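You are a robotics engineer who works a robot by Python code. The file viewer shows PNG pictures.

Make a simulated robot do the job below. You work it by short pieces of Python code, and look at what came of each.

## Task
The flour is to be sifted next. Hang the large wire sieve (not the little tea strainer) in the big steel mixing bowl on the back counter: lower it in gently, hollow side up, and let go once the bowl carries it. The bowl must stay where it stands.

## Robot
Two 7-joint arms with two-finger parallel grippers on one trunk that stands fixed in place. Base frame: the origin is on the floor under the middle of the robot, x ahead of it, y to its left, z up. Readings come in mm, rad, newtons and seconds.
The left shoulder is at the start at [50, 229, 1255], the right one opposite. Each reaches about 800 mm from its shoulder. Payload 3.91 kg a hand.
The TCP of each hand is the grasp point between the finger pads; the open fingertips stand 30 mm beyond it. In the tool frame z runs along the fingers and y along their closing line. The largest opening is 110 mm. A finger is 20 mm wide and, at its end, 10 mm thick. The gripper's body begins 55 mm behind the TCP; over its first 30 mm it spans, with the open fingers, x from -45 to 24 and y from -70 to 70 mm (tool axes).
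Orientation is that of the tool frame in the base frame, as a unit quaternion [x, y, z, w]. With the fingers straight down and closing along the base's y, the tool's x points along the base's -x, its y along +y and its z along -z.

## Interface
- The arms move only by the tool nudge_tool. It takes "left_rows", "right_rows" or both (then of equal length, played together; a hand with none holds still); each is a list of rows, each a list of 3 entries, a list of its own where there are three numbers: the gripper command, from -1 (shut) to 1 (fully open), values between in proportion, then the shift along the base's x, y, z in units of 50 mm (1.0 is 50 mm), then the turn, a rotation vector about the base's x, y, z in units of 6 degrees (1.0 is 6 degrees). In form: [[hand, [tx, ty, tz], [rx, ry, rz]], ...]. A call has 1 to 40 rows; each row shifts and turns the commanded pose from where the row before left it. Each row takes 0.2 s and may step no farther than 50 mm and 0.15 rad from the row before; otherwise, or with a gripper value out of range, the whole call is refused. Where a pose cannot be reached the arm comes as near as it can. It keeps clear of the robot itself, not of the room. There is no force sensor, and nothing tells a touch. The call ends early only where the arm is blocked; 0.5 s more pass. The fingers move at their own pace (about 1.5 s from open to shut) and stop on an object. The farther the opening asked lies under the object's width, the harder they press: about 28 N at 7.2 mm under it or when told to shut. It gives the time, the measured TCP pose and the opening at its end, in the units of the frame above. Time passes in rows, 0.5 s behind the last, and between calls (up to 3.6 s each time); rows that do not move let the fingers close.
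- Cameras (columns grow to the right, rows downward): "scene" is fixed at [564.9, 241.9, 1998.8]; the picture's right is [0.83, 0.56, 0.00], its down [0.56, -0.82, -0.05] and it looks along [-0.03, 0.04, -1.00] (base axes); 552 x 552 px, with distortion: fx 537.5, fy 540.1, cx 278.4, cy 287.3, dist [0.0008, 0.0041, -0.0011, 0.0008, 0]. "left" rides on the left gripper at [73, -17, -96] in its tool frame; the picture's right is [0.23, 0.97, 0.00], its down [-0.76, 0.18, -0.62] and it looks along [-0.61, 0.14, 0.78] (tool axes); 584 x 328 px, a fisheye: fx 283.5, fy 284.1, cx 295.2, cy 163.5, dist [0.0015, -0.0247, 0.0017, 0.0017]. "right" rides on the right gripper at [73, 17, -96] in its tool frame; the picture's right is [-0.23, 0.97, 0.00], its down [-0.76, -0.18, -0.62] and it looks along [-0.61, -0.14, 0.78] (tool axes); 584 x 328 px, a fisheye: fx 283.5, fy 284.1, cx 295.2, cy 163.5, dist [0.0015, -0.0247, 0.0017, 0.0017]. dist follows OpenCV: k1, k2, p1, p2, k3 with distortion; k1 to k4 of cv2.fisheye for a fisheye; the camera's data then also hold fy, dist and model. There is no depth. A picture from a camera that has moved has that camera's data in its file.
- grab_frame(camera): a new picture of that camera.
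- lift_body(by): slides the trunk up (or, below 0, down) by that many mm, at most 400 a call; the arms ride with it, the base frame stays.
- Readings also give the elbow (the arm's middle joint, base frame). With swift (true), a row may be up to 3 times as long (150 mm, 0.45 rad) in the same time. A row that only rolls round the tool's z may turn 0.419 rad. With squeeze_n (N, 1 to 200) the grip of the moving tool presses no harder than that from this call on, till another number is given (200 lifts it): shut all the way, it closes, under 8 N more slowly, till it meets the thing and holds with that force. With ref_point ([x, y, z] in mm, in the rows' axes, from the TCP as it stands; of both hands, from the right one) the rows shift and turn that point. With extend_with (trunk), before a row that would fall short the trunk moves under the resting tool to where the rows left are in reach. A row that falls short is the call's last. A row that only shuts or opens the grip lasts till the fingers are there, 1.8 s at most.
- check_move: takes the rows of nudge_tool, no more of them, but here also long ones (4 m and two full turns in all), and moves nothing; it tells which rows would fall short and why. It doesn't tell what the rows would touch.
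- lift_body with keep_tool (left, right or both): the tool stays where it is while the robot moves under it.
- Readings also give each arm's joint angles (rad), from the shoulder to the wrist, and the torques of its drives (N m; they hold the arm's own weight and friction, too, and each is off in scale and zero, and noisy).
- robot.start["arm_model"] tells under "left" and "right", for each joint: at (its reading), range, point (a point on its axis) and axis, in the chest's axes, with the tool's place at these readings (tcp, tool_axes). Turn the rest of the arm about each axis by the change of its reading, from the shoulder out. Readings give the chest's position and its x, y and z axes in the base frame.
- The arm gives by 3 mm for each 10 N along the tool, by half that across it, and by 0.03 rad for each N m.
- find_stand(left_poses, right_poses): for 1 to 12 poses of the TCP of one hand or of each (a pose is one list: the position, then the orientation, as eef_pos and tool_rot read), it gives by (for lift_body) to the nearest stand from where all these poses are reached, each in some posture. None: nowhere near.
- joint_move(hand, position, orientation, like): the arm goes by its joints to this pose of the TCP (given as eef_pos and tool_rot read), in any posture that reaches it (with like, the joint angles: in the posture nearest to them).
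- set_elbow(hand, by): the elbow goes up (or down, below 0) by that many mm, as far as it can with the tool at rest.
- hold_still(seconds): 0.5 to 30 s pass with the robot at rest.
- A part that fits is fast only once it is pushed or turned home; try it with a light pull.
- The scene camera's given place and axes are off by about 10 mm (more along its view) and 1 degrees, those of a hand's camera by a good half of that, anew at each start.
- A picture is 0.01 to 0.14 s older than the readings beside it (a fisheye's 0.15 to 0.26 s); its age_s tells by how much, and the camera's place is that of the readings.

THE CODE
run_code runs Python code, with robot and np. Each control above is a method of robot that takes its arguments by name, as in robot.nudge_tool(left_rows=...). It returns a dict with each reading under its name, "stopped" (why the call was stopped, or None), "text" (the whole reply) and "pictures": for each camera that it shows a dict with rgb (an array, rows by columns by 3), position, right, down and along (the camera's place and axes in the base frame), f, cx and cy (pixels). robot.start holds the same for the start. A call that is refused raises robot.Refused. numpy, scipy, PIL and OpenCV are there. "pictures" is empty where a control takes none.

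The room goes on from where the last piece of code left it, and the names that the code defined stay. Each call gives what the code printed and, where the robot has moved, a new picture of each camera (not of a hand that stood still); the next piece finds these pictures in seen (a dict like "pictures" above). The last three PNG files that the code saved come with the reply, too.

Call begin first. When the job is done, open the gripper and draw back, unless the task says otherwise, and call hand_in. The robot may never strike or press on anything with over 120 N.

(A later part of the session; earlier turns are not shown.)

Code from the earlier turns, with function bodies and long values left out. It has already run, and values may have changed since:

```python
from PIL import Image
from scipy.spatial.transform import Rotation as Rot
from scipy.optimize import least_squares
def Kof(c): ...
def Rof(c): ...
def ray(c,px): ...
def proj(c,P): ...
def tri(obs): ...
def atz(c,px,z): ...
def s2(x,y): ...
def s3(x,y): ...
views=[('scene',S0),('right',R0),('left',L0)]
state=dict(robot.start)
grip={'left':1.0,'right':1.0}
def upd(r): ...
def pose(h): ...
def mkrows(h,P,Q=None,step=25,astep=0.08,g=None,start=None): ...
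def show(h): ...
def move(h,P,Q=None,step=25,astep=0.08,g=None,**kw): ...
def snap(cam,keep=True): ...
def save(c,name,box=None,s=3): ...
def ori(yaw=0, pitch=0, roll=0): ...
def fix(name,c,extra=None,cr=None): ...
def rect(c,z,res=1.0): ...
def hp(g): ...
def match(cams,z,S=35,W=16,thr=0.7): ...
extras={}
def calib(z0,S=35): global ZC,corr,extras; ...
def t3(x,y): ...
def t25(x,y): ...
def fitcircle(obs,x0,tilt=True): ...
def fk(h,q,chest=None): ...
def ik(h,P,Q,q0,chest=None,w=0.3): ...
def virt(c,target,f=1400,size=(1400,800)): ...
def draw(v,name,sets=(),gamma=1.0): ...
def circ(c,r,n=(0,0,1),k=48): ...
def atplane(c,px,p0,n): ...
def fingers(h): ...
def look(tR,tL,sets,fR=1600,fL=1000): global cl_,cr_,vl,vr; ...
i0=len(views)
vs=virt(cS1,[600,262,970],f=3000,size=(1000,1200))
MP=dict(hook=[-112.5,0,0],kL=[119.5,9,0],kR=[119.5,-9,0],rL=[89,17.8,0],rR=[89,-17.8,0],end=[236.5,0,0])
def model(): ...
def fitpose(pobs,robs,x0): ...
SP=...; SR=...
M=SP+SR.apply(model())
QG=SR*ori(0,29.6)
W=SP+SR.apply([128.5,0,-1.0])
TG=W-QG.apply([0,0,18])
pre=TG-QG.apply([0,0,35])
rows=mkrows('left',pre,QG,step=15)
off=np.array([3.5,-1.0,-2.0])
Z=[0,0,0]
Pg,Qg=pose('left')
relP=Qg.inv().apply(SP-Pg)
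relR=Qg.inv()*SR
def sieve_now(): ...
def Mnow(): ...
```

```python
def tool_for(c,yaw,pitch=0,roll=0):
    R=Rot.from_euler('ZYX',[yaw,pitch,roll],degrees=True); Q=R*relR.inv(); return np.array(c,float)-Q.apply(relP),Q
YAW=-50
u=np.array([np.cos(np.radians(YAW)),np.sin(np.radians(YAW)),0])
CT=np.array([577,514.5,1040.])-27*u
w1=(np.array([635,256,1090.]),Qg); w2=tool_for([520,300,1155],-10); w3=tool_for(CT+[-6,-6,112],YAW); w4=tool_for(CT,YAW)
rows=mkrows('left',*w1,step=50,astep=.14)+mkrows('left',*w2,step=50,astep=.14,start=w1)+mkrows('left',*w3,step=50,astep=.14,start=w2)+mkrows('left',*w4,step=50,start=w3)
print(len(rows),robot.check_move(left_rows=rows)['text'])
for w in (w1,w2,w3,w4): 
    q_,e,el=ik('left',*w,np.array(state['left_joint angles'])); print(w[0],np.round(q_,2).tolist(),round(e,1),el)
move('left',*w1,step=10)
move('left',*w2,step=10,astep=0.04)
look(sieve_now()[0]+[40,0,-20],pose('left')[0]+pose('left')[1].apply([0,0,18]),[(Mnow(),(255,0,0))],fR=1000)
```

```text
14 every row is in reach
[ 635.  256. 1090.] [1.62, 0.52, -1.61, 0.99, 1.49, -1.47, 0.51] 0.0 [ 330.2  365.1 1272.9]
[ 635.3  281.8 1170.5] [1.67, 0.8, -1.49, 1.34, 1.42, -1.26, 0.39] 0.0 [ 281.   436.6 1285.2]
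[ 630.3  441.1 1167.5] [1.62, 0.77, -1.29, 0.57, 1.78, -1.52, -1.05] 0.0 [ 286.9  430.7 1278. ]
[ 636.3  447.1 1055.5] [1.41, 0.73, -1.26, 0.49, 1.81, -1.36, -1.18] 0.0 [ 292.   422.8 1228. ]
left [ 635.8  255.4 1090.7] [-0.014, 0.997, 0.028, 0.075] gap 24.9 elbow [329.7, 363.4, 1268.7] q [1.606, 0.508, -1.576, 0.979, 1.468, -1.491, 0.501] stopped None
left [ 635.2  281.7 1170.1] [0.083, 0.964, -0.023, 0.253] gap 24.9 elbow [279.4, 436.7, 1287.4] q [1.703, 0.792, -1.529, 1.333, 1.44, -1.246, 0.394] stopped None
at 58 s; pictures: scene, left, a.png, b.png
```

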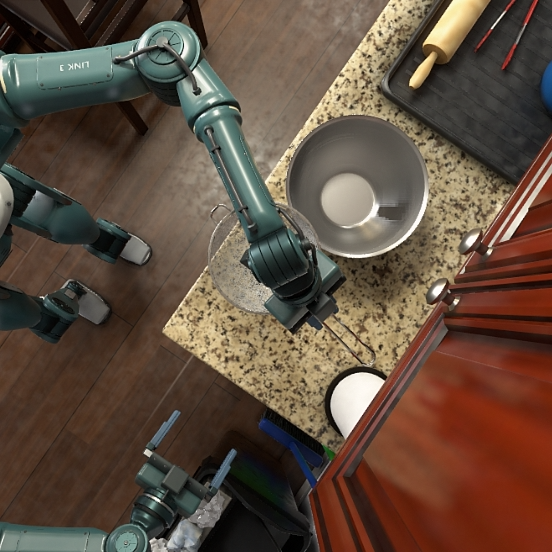

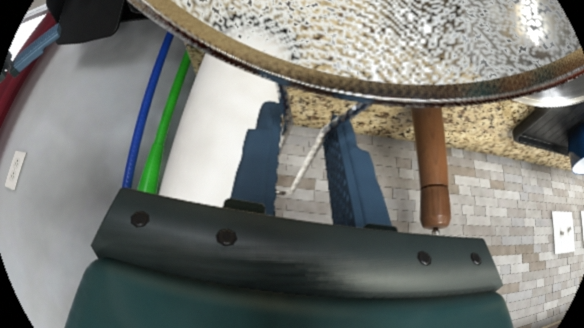

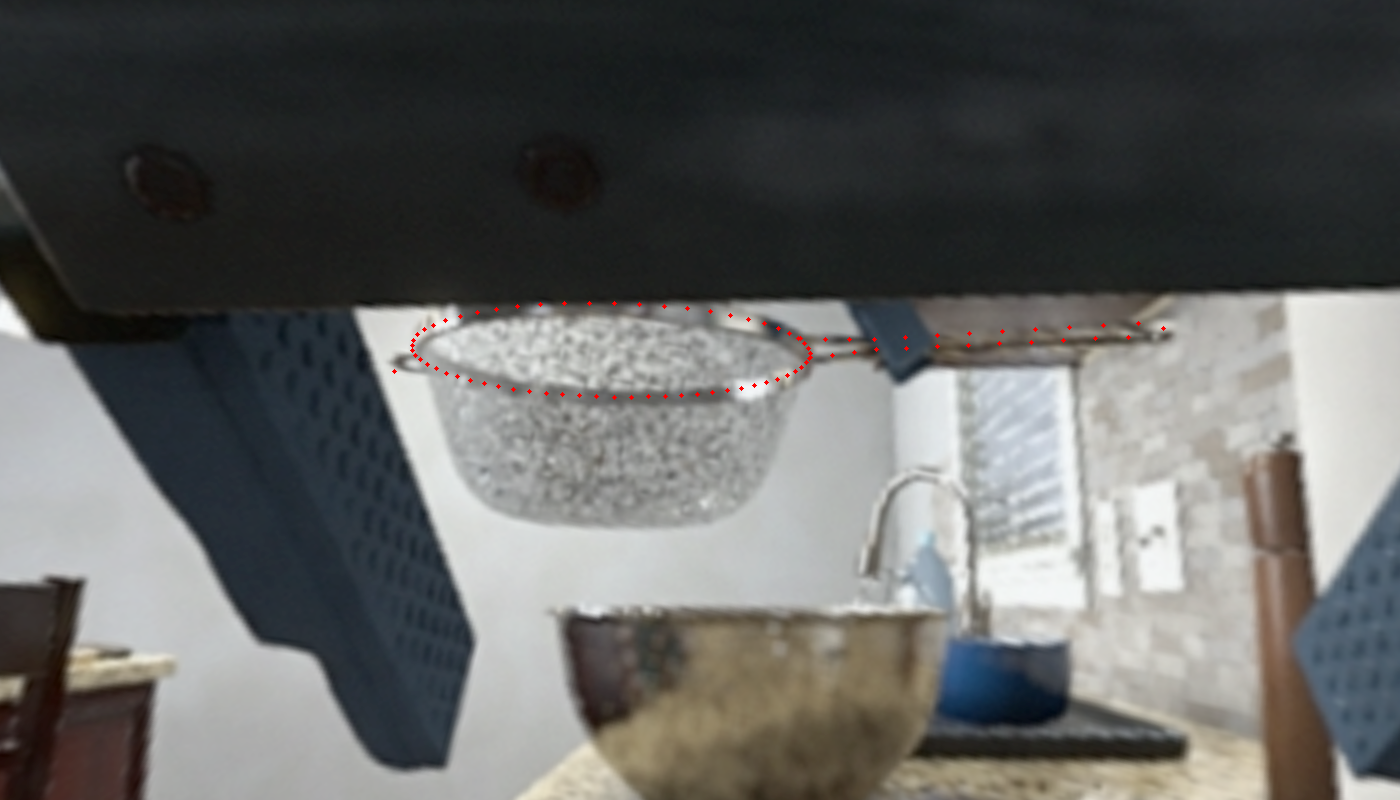

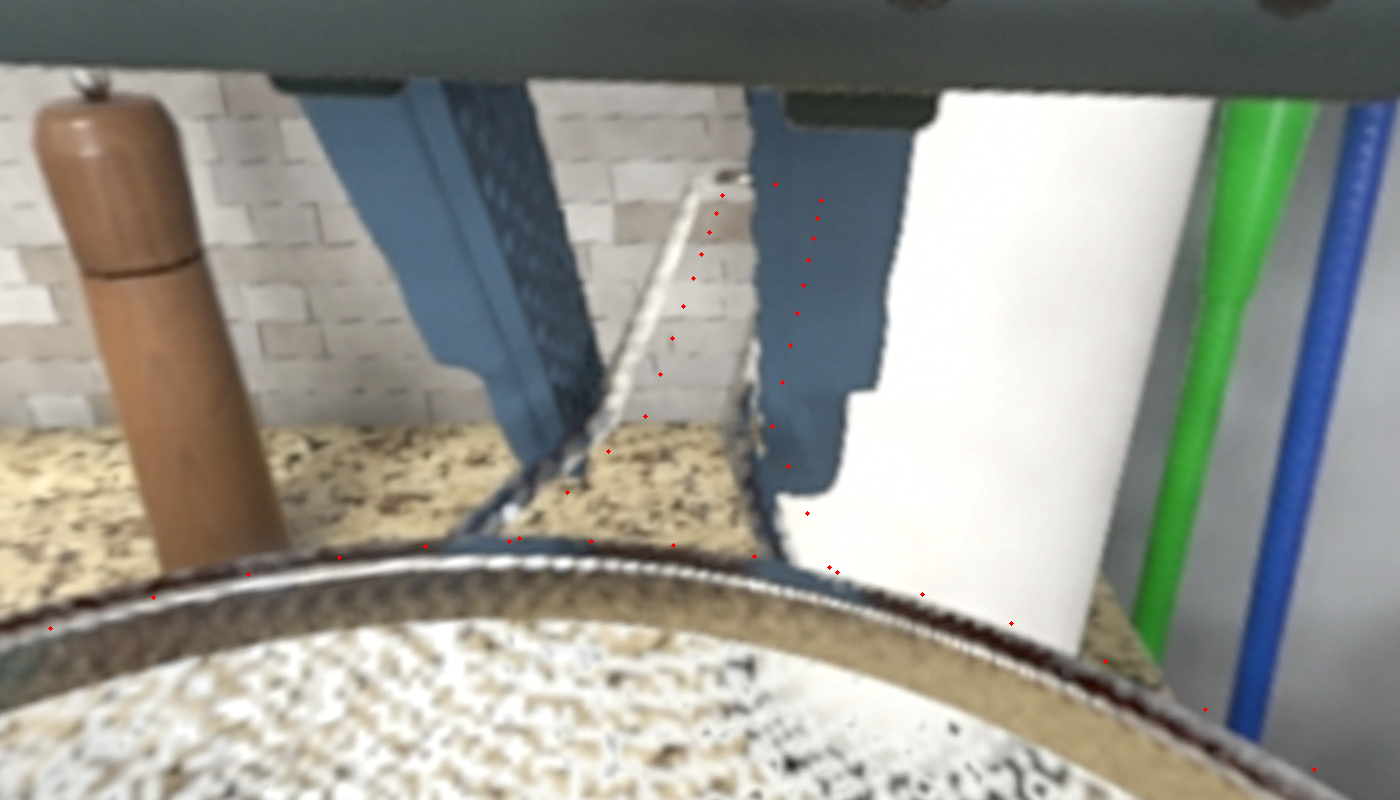

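```python
move('left',*w3,step=12,astep=0.04)
wr=(np.array([440,250,1062.]),ori(68,58))
wr0=(np.array([470,30,1080.]),ori(75,58))
rows=mkrows('right',*wr0,step=50,astep=.14)+mkrows('right',*wr,step=50,astep=.14,start=wr0)
ck=robot.check_move(right_rows=rows)['text'];print(ck)
print(ik('right',*wr,np.array(state['right_joint angles'])))
if 'every row' in ck:
    move('right',*wr0); move('right',*wr,step=20)
show('left')
```

```text
left [ 628.4  442.8 1169.2] [0.405, 0.878, -0.11, 0.23] gap 24.9 elbow [286.1, 427.2, 1280.2] q [1.677, 0.757, -1.396, 0.539, 1.854, -1.522, -1.059] stopped None
every row is in reach
(array([ 2. , -0.3, -2.3,  1.5,  2.9,  0.2, -0.5]), np.float64(0.0025461964924744064), array([ 315.3, -114.3, 1362.9]))
right [ 471.9   30.4 1080.5] [-0.533, 0.692, 0.295, 0.388] gap 109.9 elbow [307.5, -396.7, 1217.1] q [1.428, 0.642, -1.63, 1.848, 1.595, -0.456, -0.211] stopped None
right [ 439.4  250.9 1062.8] [-0.489, 0.726, 0.27, 0.402] gap 109.9 elbow [349.3, -197.8, 1176.1] q [1.319, -0.037, -1.574, 1.501, 0.808, -0.646, 0.616] stopped None
left [ 630.7  440.8 1168.9] [0.405, 0.878, -0.11, 0.23] gap 24.9 elbow [289.2, 429.2, 1276.3] q [1.681, 0.754, -1.396, 0.532, 1.852, -1.525, -1.061] stopped None
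at 67 s; pictures: scene, right, left
```

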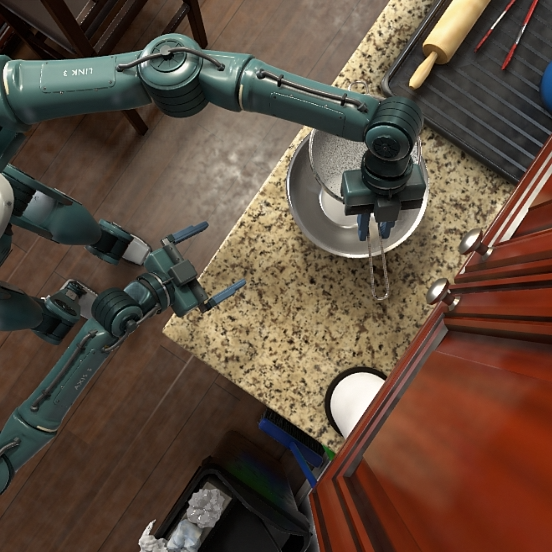

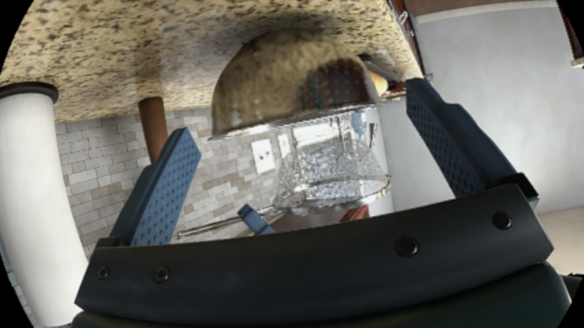

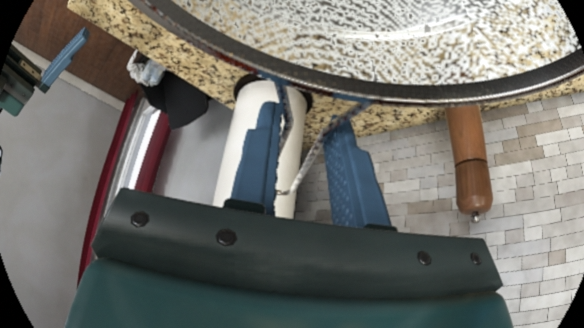

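```python
w=tool_for(CT+[2,-3,60],YAW,-1.0)
move('left',*w,step=8)
R5=snap('right'); iR=len(views)-1
calib(ZC,10)
C=[fix(n,c,extras.get(i)) for i,(n,c) in enumerate(views)]
cS=C[0]; exR=extras[iR]
cL1,cL2,cL4=C[4],C[5],C[7]
bw=fitcircle([(cS,[t25(*q) for q in [(893,287),(715,465),(1072,465),(893,645),(768,338),(1020,340),(768,592),(1020,592)]]),
 (cL1,[t3(*q) for q in [(860,70),(1164,340),(860,612),(640,150),(1080,150),(640,530),(1080,530)]]),
 (cL2,[t3(*q) for q in [(1250,203),(912,500),(1477,390),(1130,690),(1000,320)]]),
 (cL4,[t3(*q) for q in [(1343,520),(1470,595),(1640,180),(1440,305)]])],[560,500,1040,125,0,0],False)
print(bw); BC=bw[0][:3].copy()
def look2(extra=[]):
    global vr,vs,vl
    sets=[(Mnow(),(255,0,0)),(circ(BC,130.6),(0,0,255))]+extra
    vr=virt(fix('right',snap('right',False),exR),BC+[20,-25,10],f=1600,size=(1600,700))
    vs=virt(fix('scene',snap('scene',False)),BC+[20,-10,0],f=3600,size=(1300,1300))
    vl=virt(fix('left',snap('left',False)),pose('left')[0]+pose('left')[1].apply([0,0,18]),f=700)
    draw(vr,'a.png',sets);draw(vs,'b.png',sets);draw(vl,'c.png',sets)
look2(); print(sieve_now()[0],sieve_now()[1].as_euler('ZYX',degrees=True))
```

```text
left [ 637.4  444.5 1117.3] [0.405, 0.876, -0.114, 0.236] gap 24.9 elbow [294.5, 422.1, 1254.9] q [1.574, 0.733, -1.356, 0.475, 1.861, -1.454, -1.138] stopped None
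{1: 121, 2: 148, 3: 90, 4: 193, 5: 237, 6: 171, 7: 168, 8: 170, 9: 72, 10: 84, 11: 146, 12: 149, 13: 117, 14: 123, 15: 117}
{1: 0.15, 2: 0.07, 3: 0.13, 4: 0.19, 5: 0.18, 6: 0.12, 7: 0.14, 8: 0.17, 9: 0.3, 10: 0.26, 11: 0.08, 12: 0.12, 13: 0.22, 14: 0.15, 15: 0.11} z 911.6756732635998
scene [ 8.   5.  -8.3] [-0.86, 0.72, -0.4] sd [2.2 1.6 1.5]
left [-0.8  2.  -7.3] [-0.21, -0.14, 0.12] sd [0.8 1.1 0.7]
right [1.1 0.3 4.2] [-0.53, -0.04, 0.56] sd [0.8 1.2 0.8]
sdz 1.1860484829643914
[[ -0.8   0.9  -0.2  -1.6   4.1  -4. ]
 [ -0.3   0.3  -0.5  -0.8   0.9  -1.1]
 [  0.1   0.    0.3   0.7  -1.8   5.7]
 [ -1.1  -0.6  -2.3   3.5  -1.9  -3.1]
 [  3.2   1.8   1.3  -2.8   4.    2.3]
 [ -0.3  -0.9  -1.1   1.1   5.4 -12.8]
 [  1.9   1.5   2.7  -0.  -10.4  16.8]
 [ -1.8  -0.6   3.4   2.3   0.8  -2.3]
 [ -0.8   0.5  -0.3   4.9  -1.4  -0.8]
 [  2.7  -0.4  -1.4  -1.8  -0.8   0.5]
 [ -0.3   0.   -2.   -1.4   0.5   0. ]
 [ -1.6   0.1   0.9  -3.4  -0.2  -0.7]
 [ -1.3  -0.9   0.3  -3.6  -5.2  -0.7]
 [  0.3  -1.6  -2.5   1.3   0.9   1. ]
 [  0.1  -0.1   1.3   0.8   5.   -0.2]]
(array([ 576.3,  514.7, 1035.3,  131.1,    0. ,    0. ]), np.float64(2.559312192660826), np.float64(1.2244203825292477))
[ 560.7  532.2 1099.9] [-49.9  -0.9  -0.2]
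at 68 s; pictures: scene, left, a.png, b.png, c.png
```

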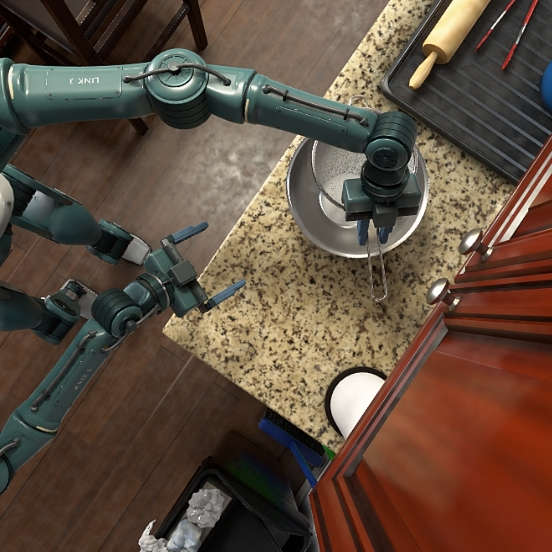

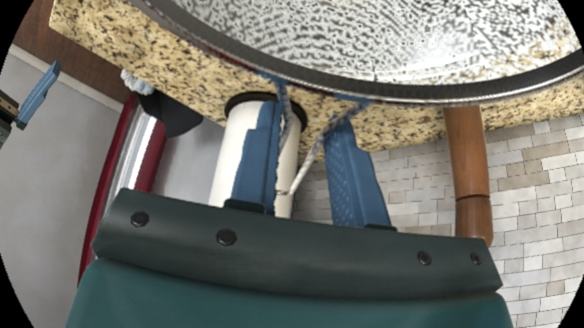

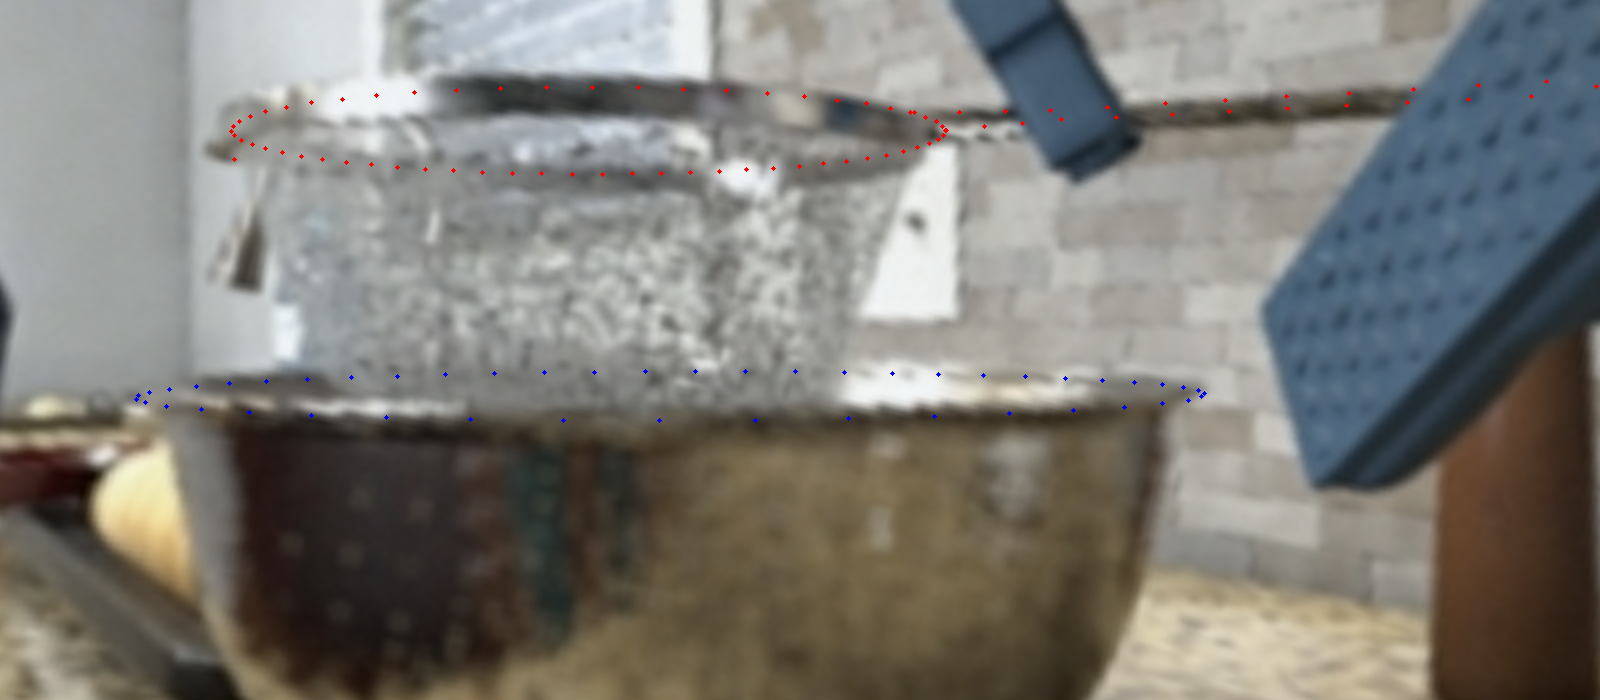

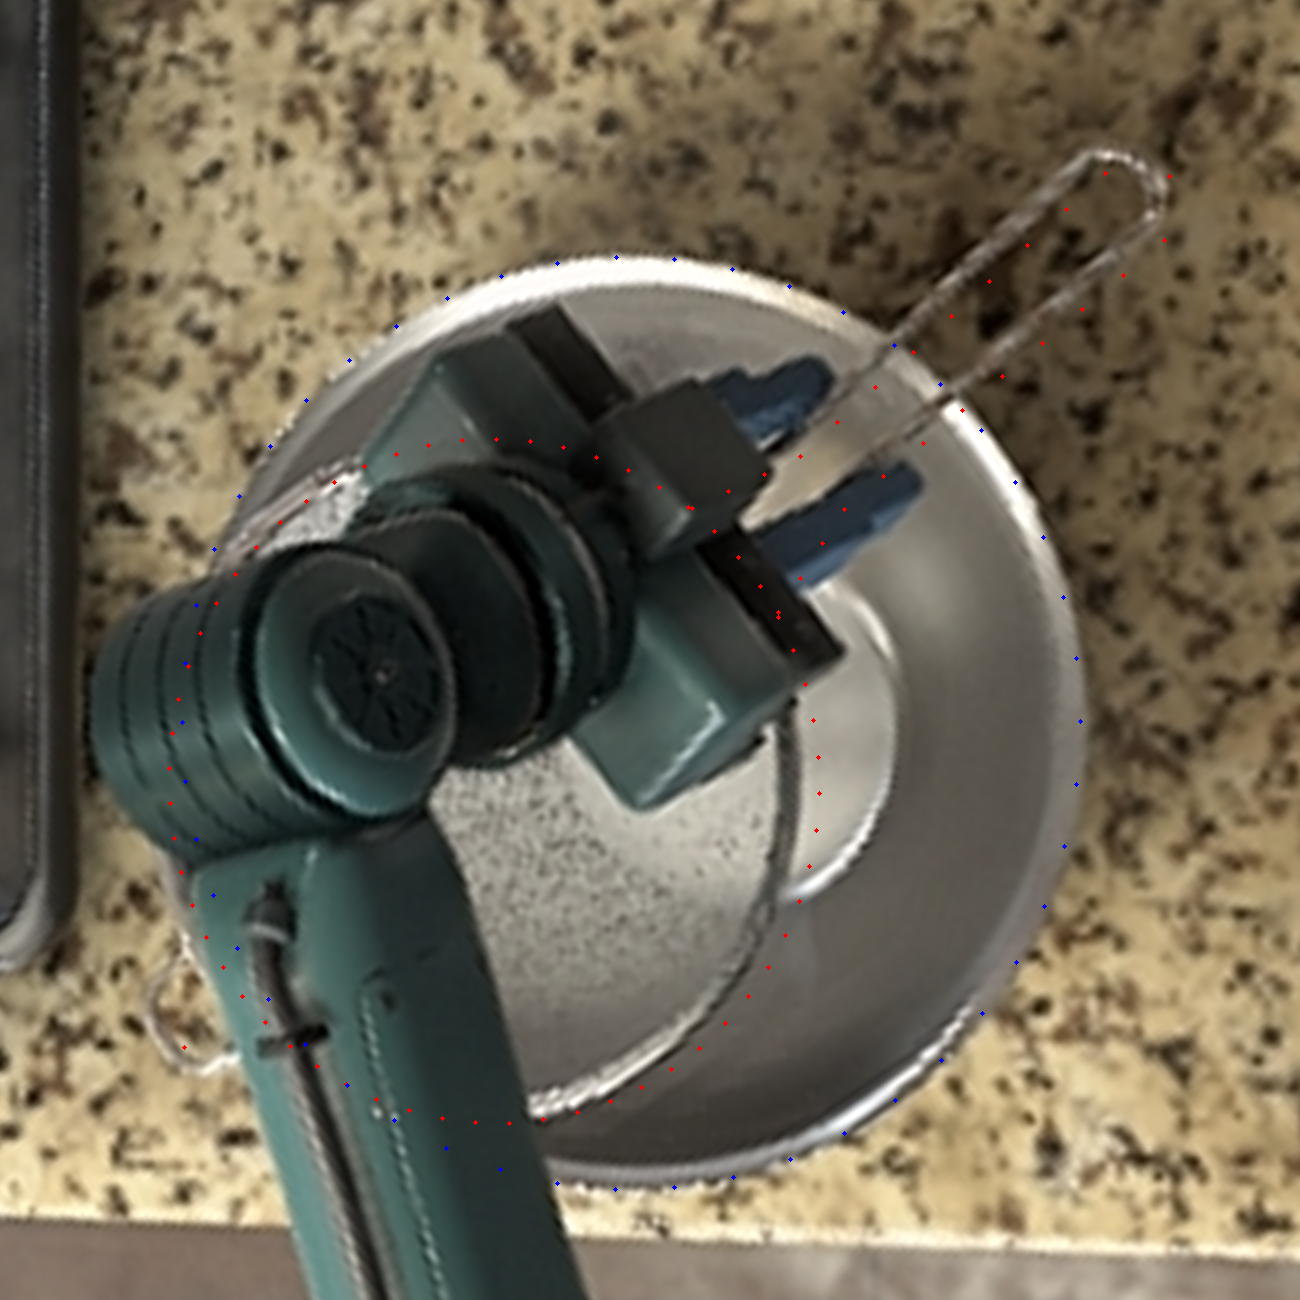

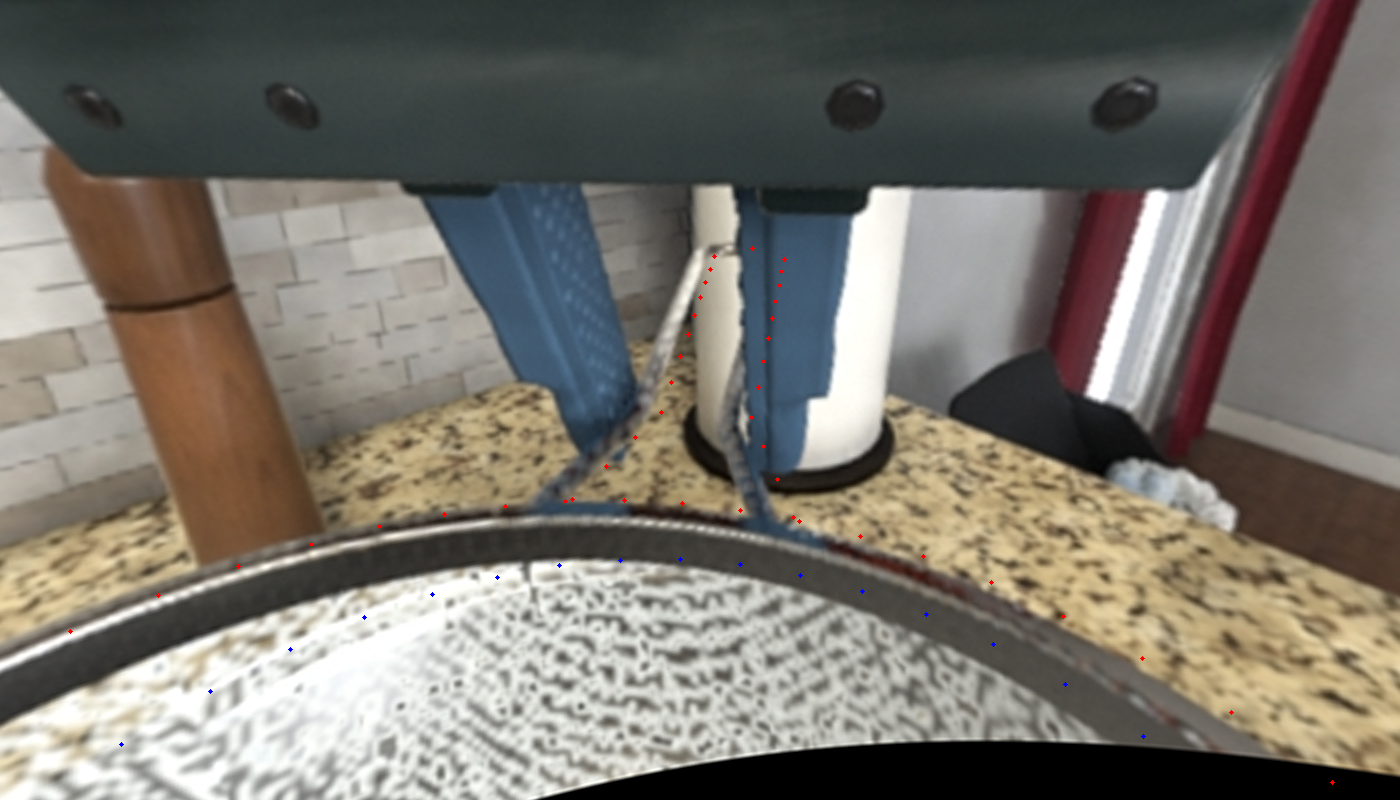

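```python
a0,b0=sieve_now()
SP2,SR2=fitpose([(vs,'hook',(163,1047)),(vs,'end',(1147,166)),(vr,'hook',(212,152)),(vl,'kL',(640,412)),(vl,'kR',(728,420)),(vl,'end',(730,247)),(vl,'rL',(540,506)),(vl,'rR',(768,516))],
 [(vs,[(802,760),(783,885),(735,985),(650,1070),(545,1120),(250,535),(330,470),(160,865)]),(vr,[(500,74),(700,80),(850,98),(300,90)]),(vl,[(650,505),(300,550),(1000,597)])],np.r_[a0,b0.as_euler('ZYX',degrees=True)])
b2=fitcircle([(vs,[(650,256),(1086,720),(640,1187),(900,342),(960,1045),(400,318),(255,478),(1040,520),(800,1157)])],[576,514,1037,131,0,0],False)
def f(x):
    pts=[(650,256),(1086,720),(640,1187),(900,342),(960,1045),(400,318),(255,478),(1040,520),(800,1157)]
    return [np.linalg.norm(atz(vs,p_,1036.5)[:2]-x[:2])-x[2] for p_ in pts]
rr=least_squares(f,[576,514,130]); print('bowl scene',rr.x,rr.fun)
for px in [(1200,385),(140,400)]:
    d=ray(vr,px); t=((BC-vr['position'])[:2]@d[:2])/(d[:2]@d[:2]); print(vr['position']+t*d)
for px in [(1160,118),(1400,104),(1000,122)]:
    print(atplane(vr,px,SP2,SR2.apply([0,1,0])))
print(SP2+SR2.apply(MP['hook']),SP2+SR2.apply([156,0,0]))
```

```text
fit [ 561.   536.8 1101.7  -49.3   -0.6   -1.1] max 4.3 rms 0.85
bowl scene [576.9 512.9 130.5] [-0.5  0.1 -0.2  0.2  0.1  1.3 -0.9 -0.5  0.4]
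[ 665.7  420.9 1037.3]
[ 448.7  537.  1034.7]
[ 656.7  425.5 1100.7]
[ 691.6  385.1 1102. ]
[ 631.8  454.5 1101.2]
[ 487.6  622.  1100.6] [ 662.8  418.6 1103.4]
at 68 s; pictures: none, as the robot has not moved
```

```python
P,Q=pose('left')
SR2=Rot.from_euler('ZYX',[-49.3,-0.1,-1.1],degrees=True); SP2=np.array([561,536.8,1100.7])
relP=Q.inv().apply(SP2-P); relR=Q.inv()*SR2
BC=np.array([576.7,513.3,1036.5])
CT=np.array([576.7,513.3,1039.])-27*u
move('left',*tool_for(CT+[0,0,12],YAW),step=5)
look2(); print(sieve_now()[0],sieve_now()[1].as_euler('ZYX',degrees=True),CT,state['left_joint torques'])
```

```text
left [ 633.8  441.7 1066.8] [0.412, 0.873, -0.107, 0.238] gap 24.9 elbow [279.0, 437.7, 1229.0] q [1.456, 0.784, -1.325, 0.593, 1.859, -1.346, -1.133] stopped None
[ 558.6  535.  1050.5] [-49.9   0.   -0.1] [ 559.3  534.  1039. ] [15.03, 2.36, 3.82, 1.06, 0.36, 0.21, 0.1]
at 71 s; pictures: scene, left, a.png, b.png, c.png
```

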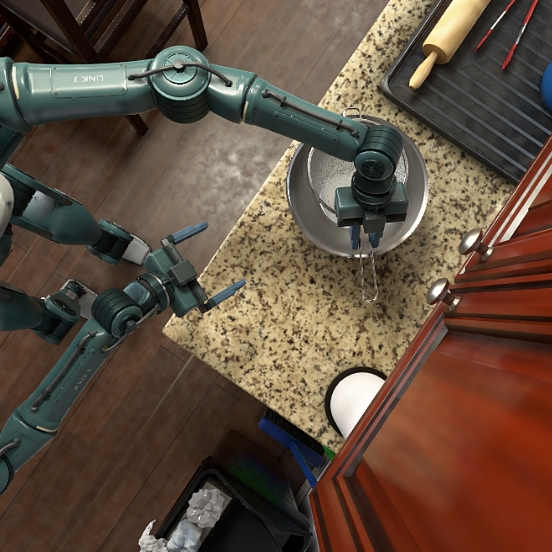

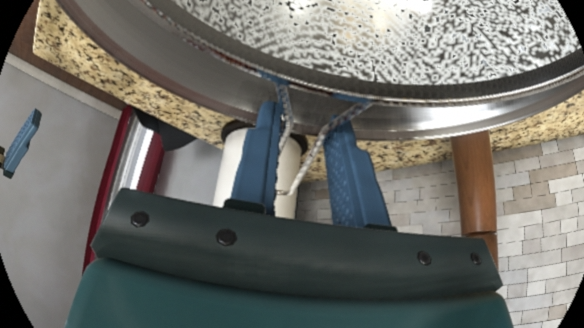

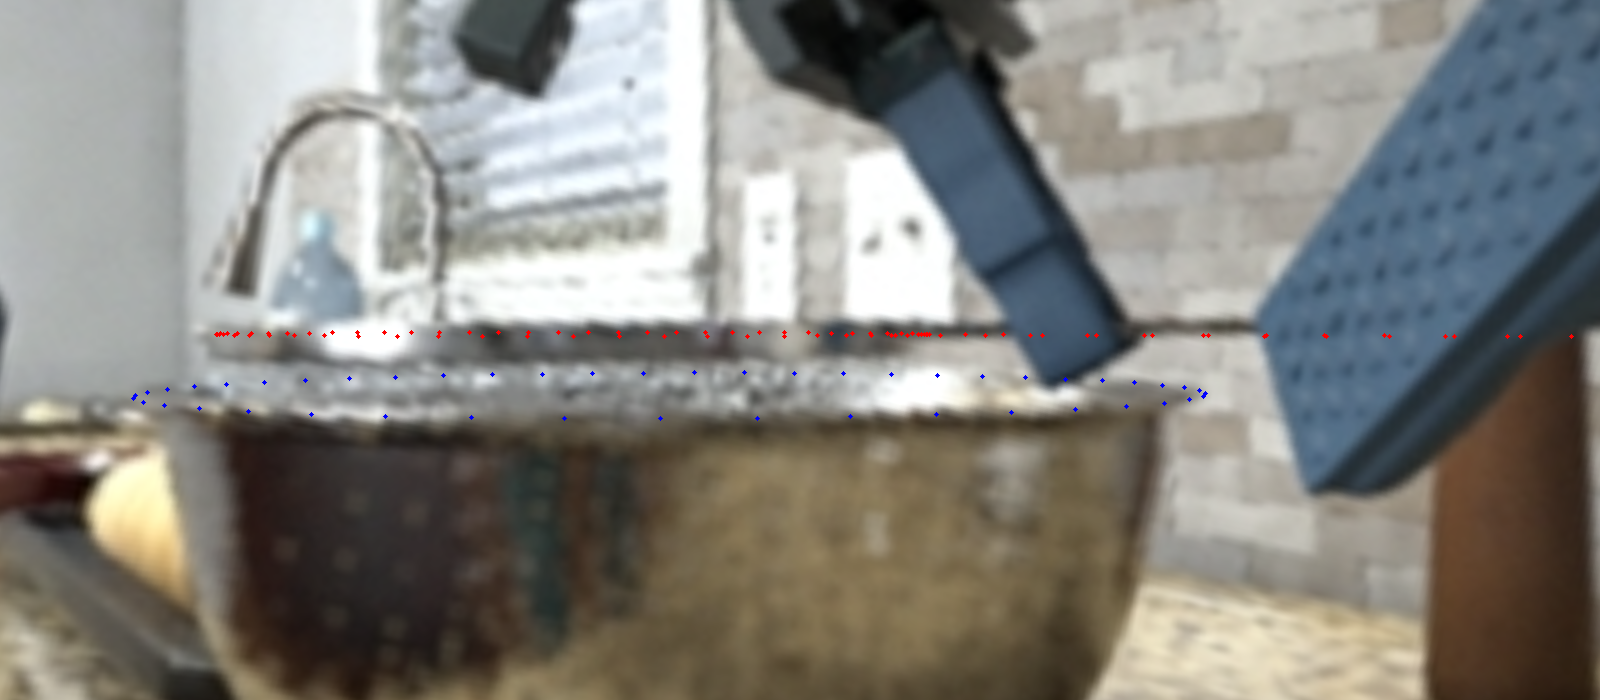

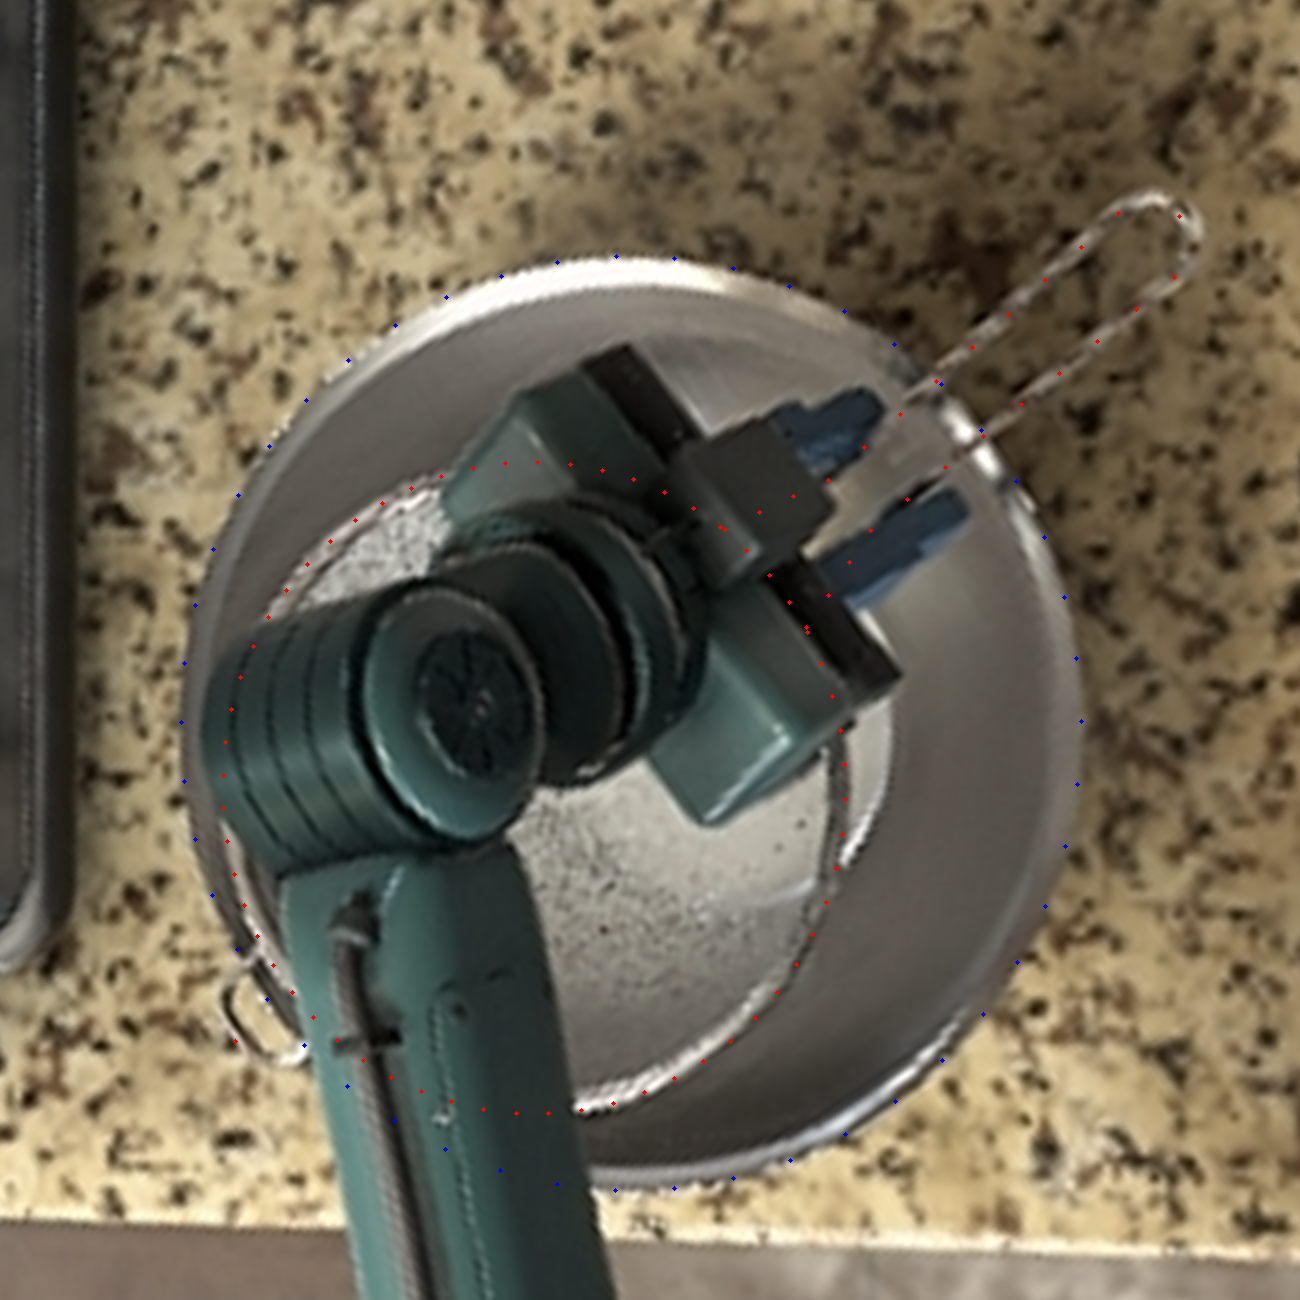

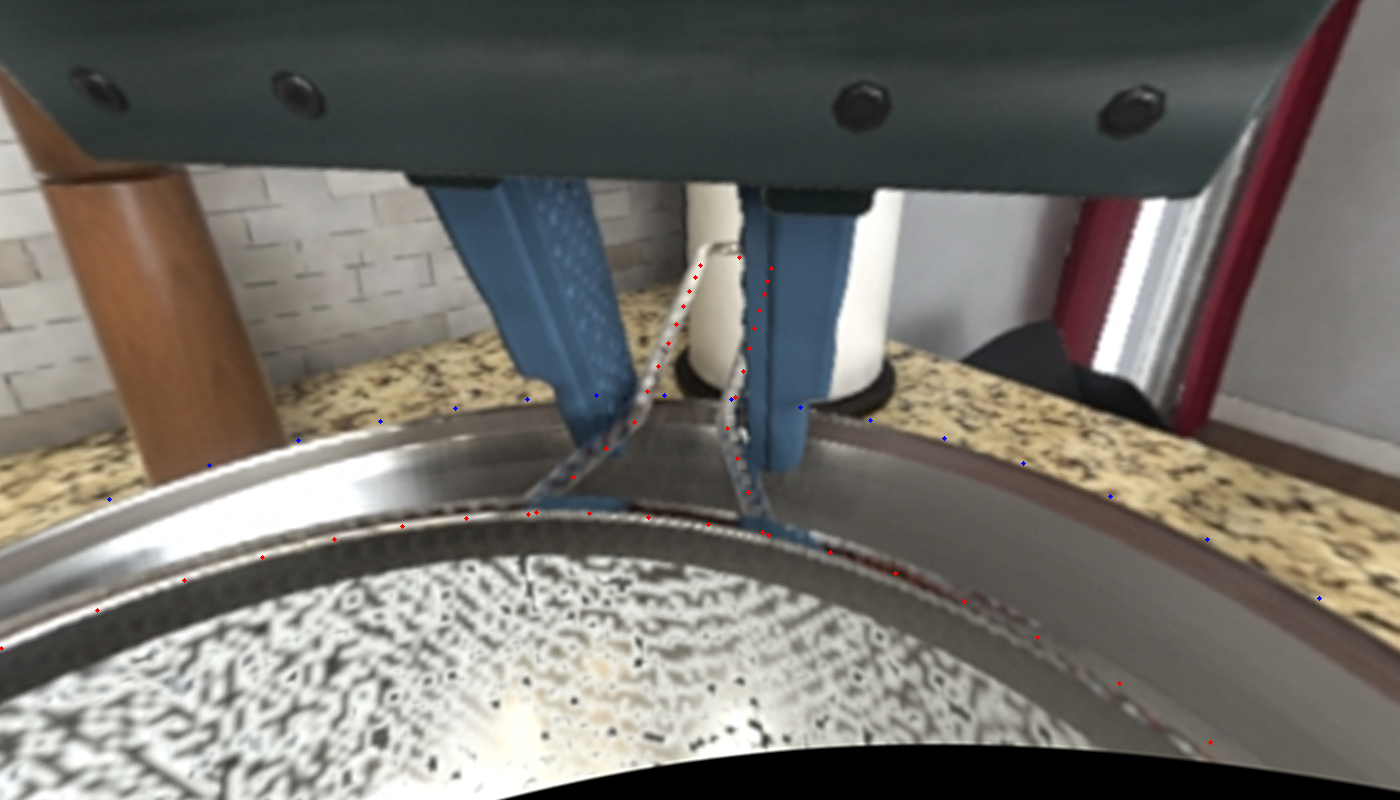

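```python
def nudge(d,n,g=None):
    g=grip['left'] if g is None else g
    r=upd(robot.nudge_tool(left_rows=[[g,(np.array(d)/n/50).tolist(),Z]]*n)); show('left'); print(state['left_joint torques'])
def look3():
    global cr_,cs_,cl_
    cr_=fix('right',snap('right',False),exR); cs_=fix('scene',snap('scene',False)); cl_=fix('left',snap('left',False))
    a=virt(cr_,BC-127*u,f=3600,size=(800,500))['rgb']; b=virt(cr_,BC+127*u,f=3600,size=(800,500))['rgb']
    c=virt(cs_,BC-127*u,f=9000,size=(800,700))['rgb']; d=virt(cs_,BC+127*u,f=9000,size=(800,700))['rgb']
    Image.fromarray(np.vstack([np.hstack([a,b]),np.hstack([c,d])])).save('a.png')
    draw(virt(cl_,BC+127*u,f=900),'b.png')
nudge([0.3,-0.4,-9],5)
look3()
```

```text
left [ 635.4  440.2 1058.5] [0.411, 0.874, -0.107, 0.237] gap 24.9 elbow [283.4, 434.3, 1225.2] q [1.44, 0.777, -1.321, 0.585, 1.857, -1.333, -1.138] stopped None
[14.37, 3.45, 3.83, 1.15, 0.53, 0.3, 0.01]
at 72 s; pictures: scene, left, a.png, b.png
```

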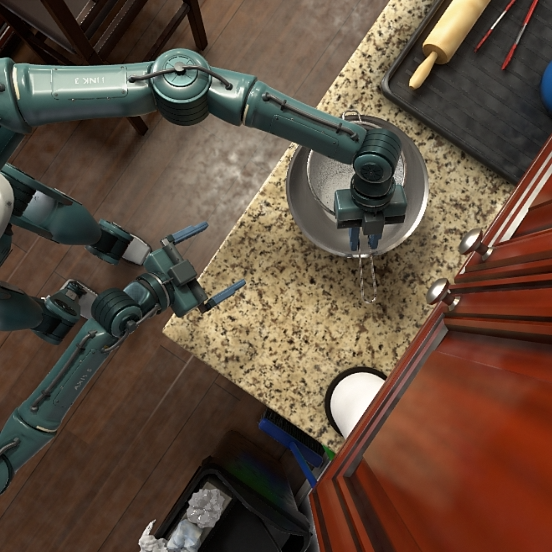

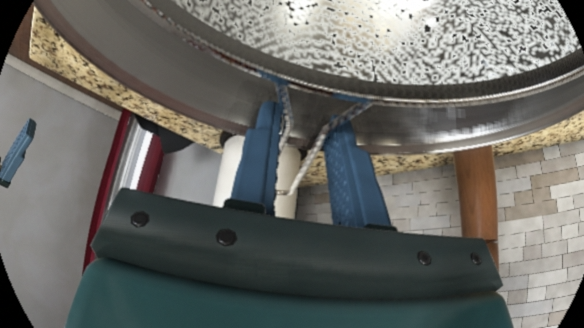

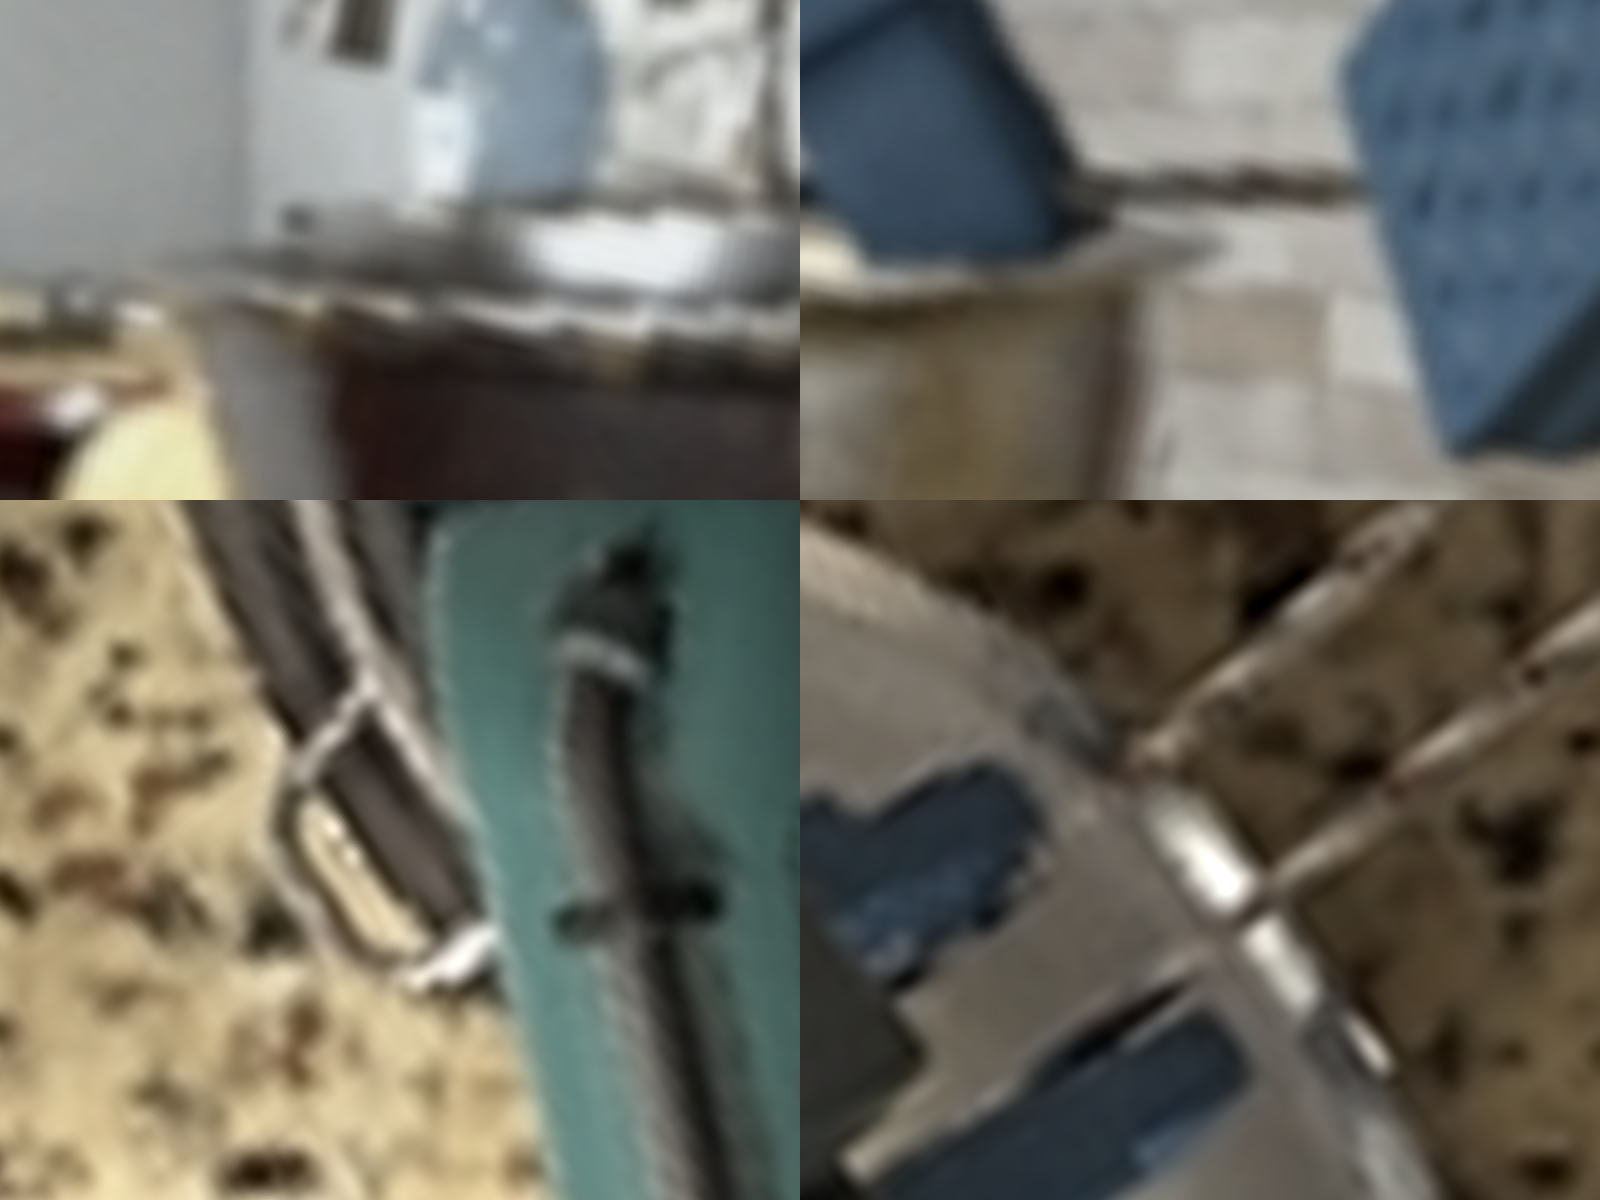

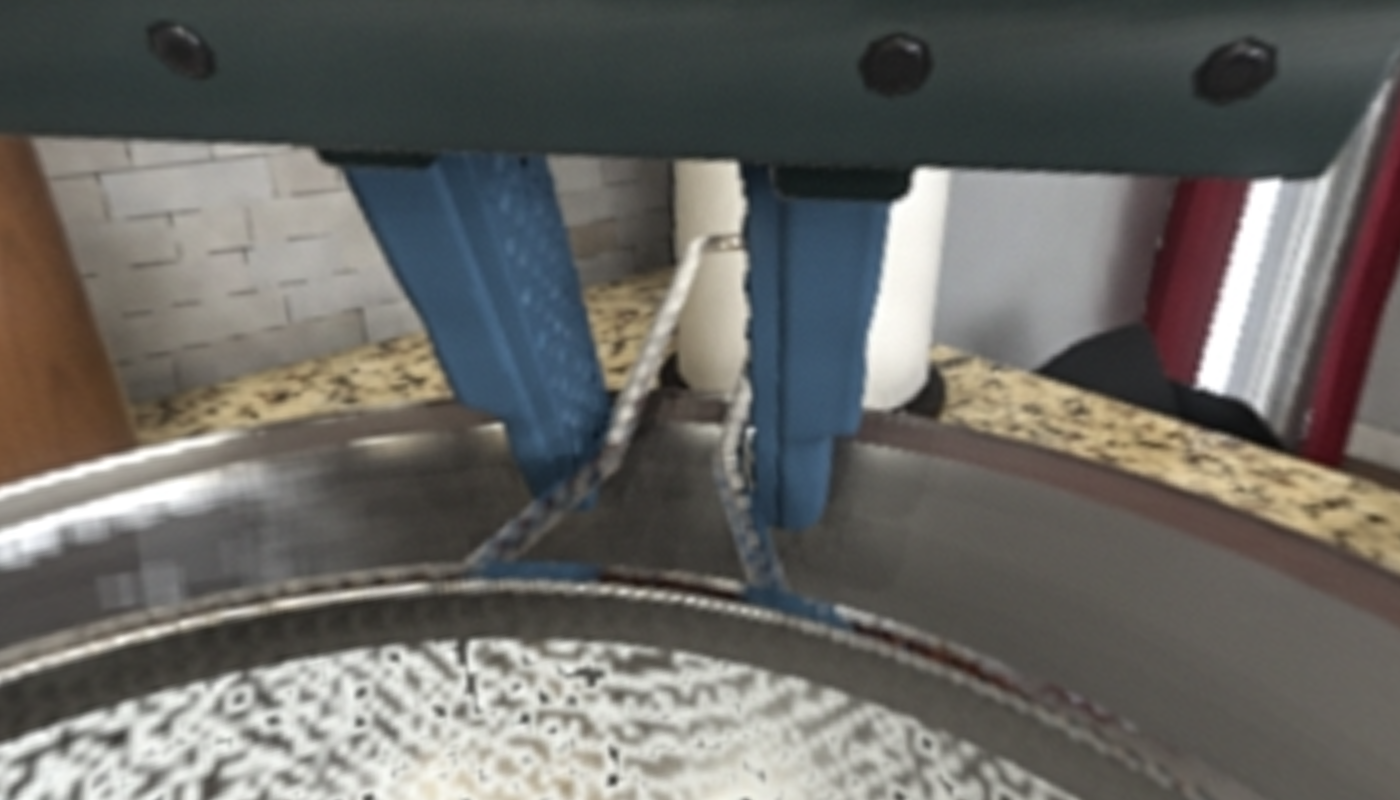

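```python
vax=np.array([-u[1],u[0],0])
n=5
upd(robot.nudge_tool(left_rows=[[-1,(np.array([-0.3,0.4,-3.8])/n/50).tolist(),(vax*0.4/n/6).tolist()]]*n)); show('left'); print(state['left_joint torques'])
look3()
```

```text
left [ 635.3  440.6 1058.5] [0.413, 0.873, -0.107, 0.235] gap 24.9 elbow [287.2, 432.4, 1221.6] q [1.44, 0.77, -1.319, 0.569, 1.855, -1.34, -1.15] stopped None
[10.88, 2.91, 2.27, 0.93, 0.03, 0.1, 0.02]
at 73 s; pictures: scene, a.png, b.png
```

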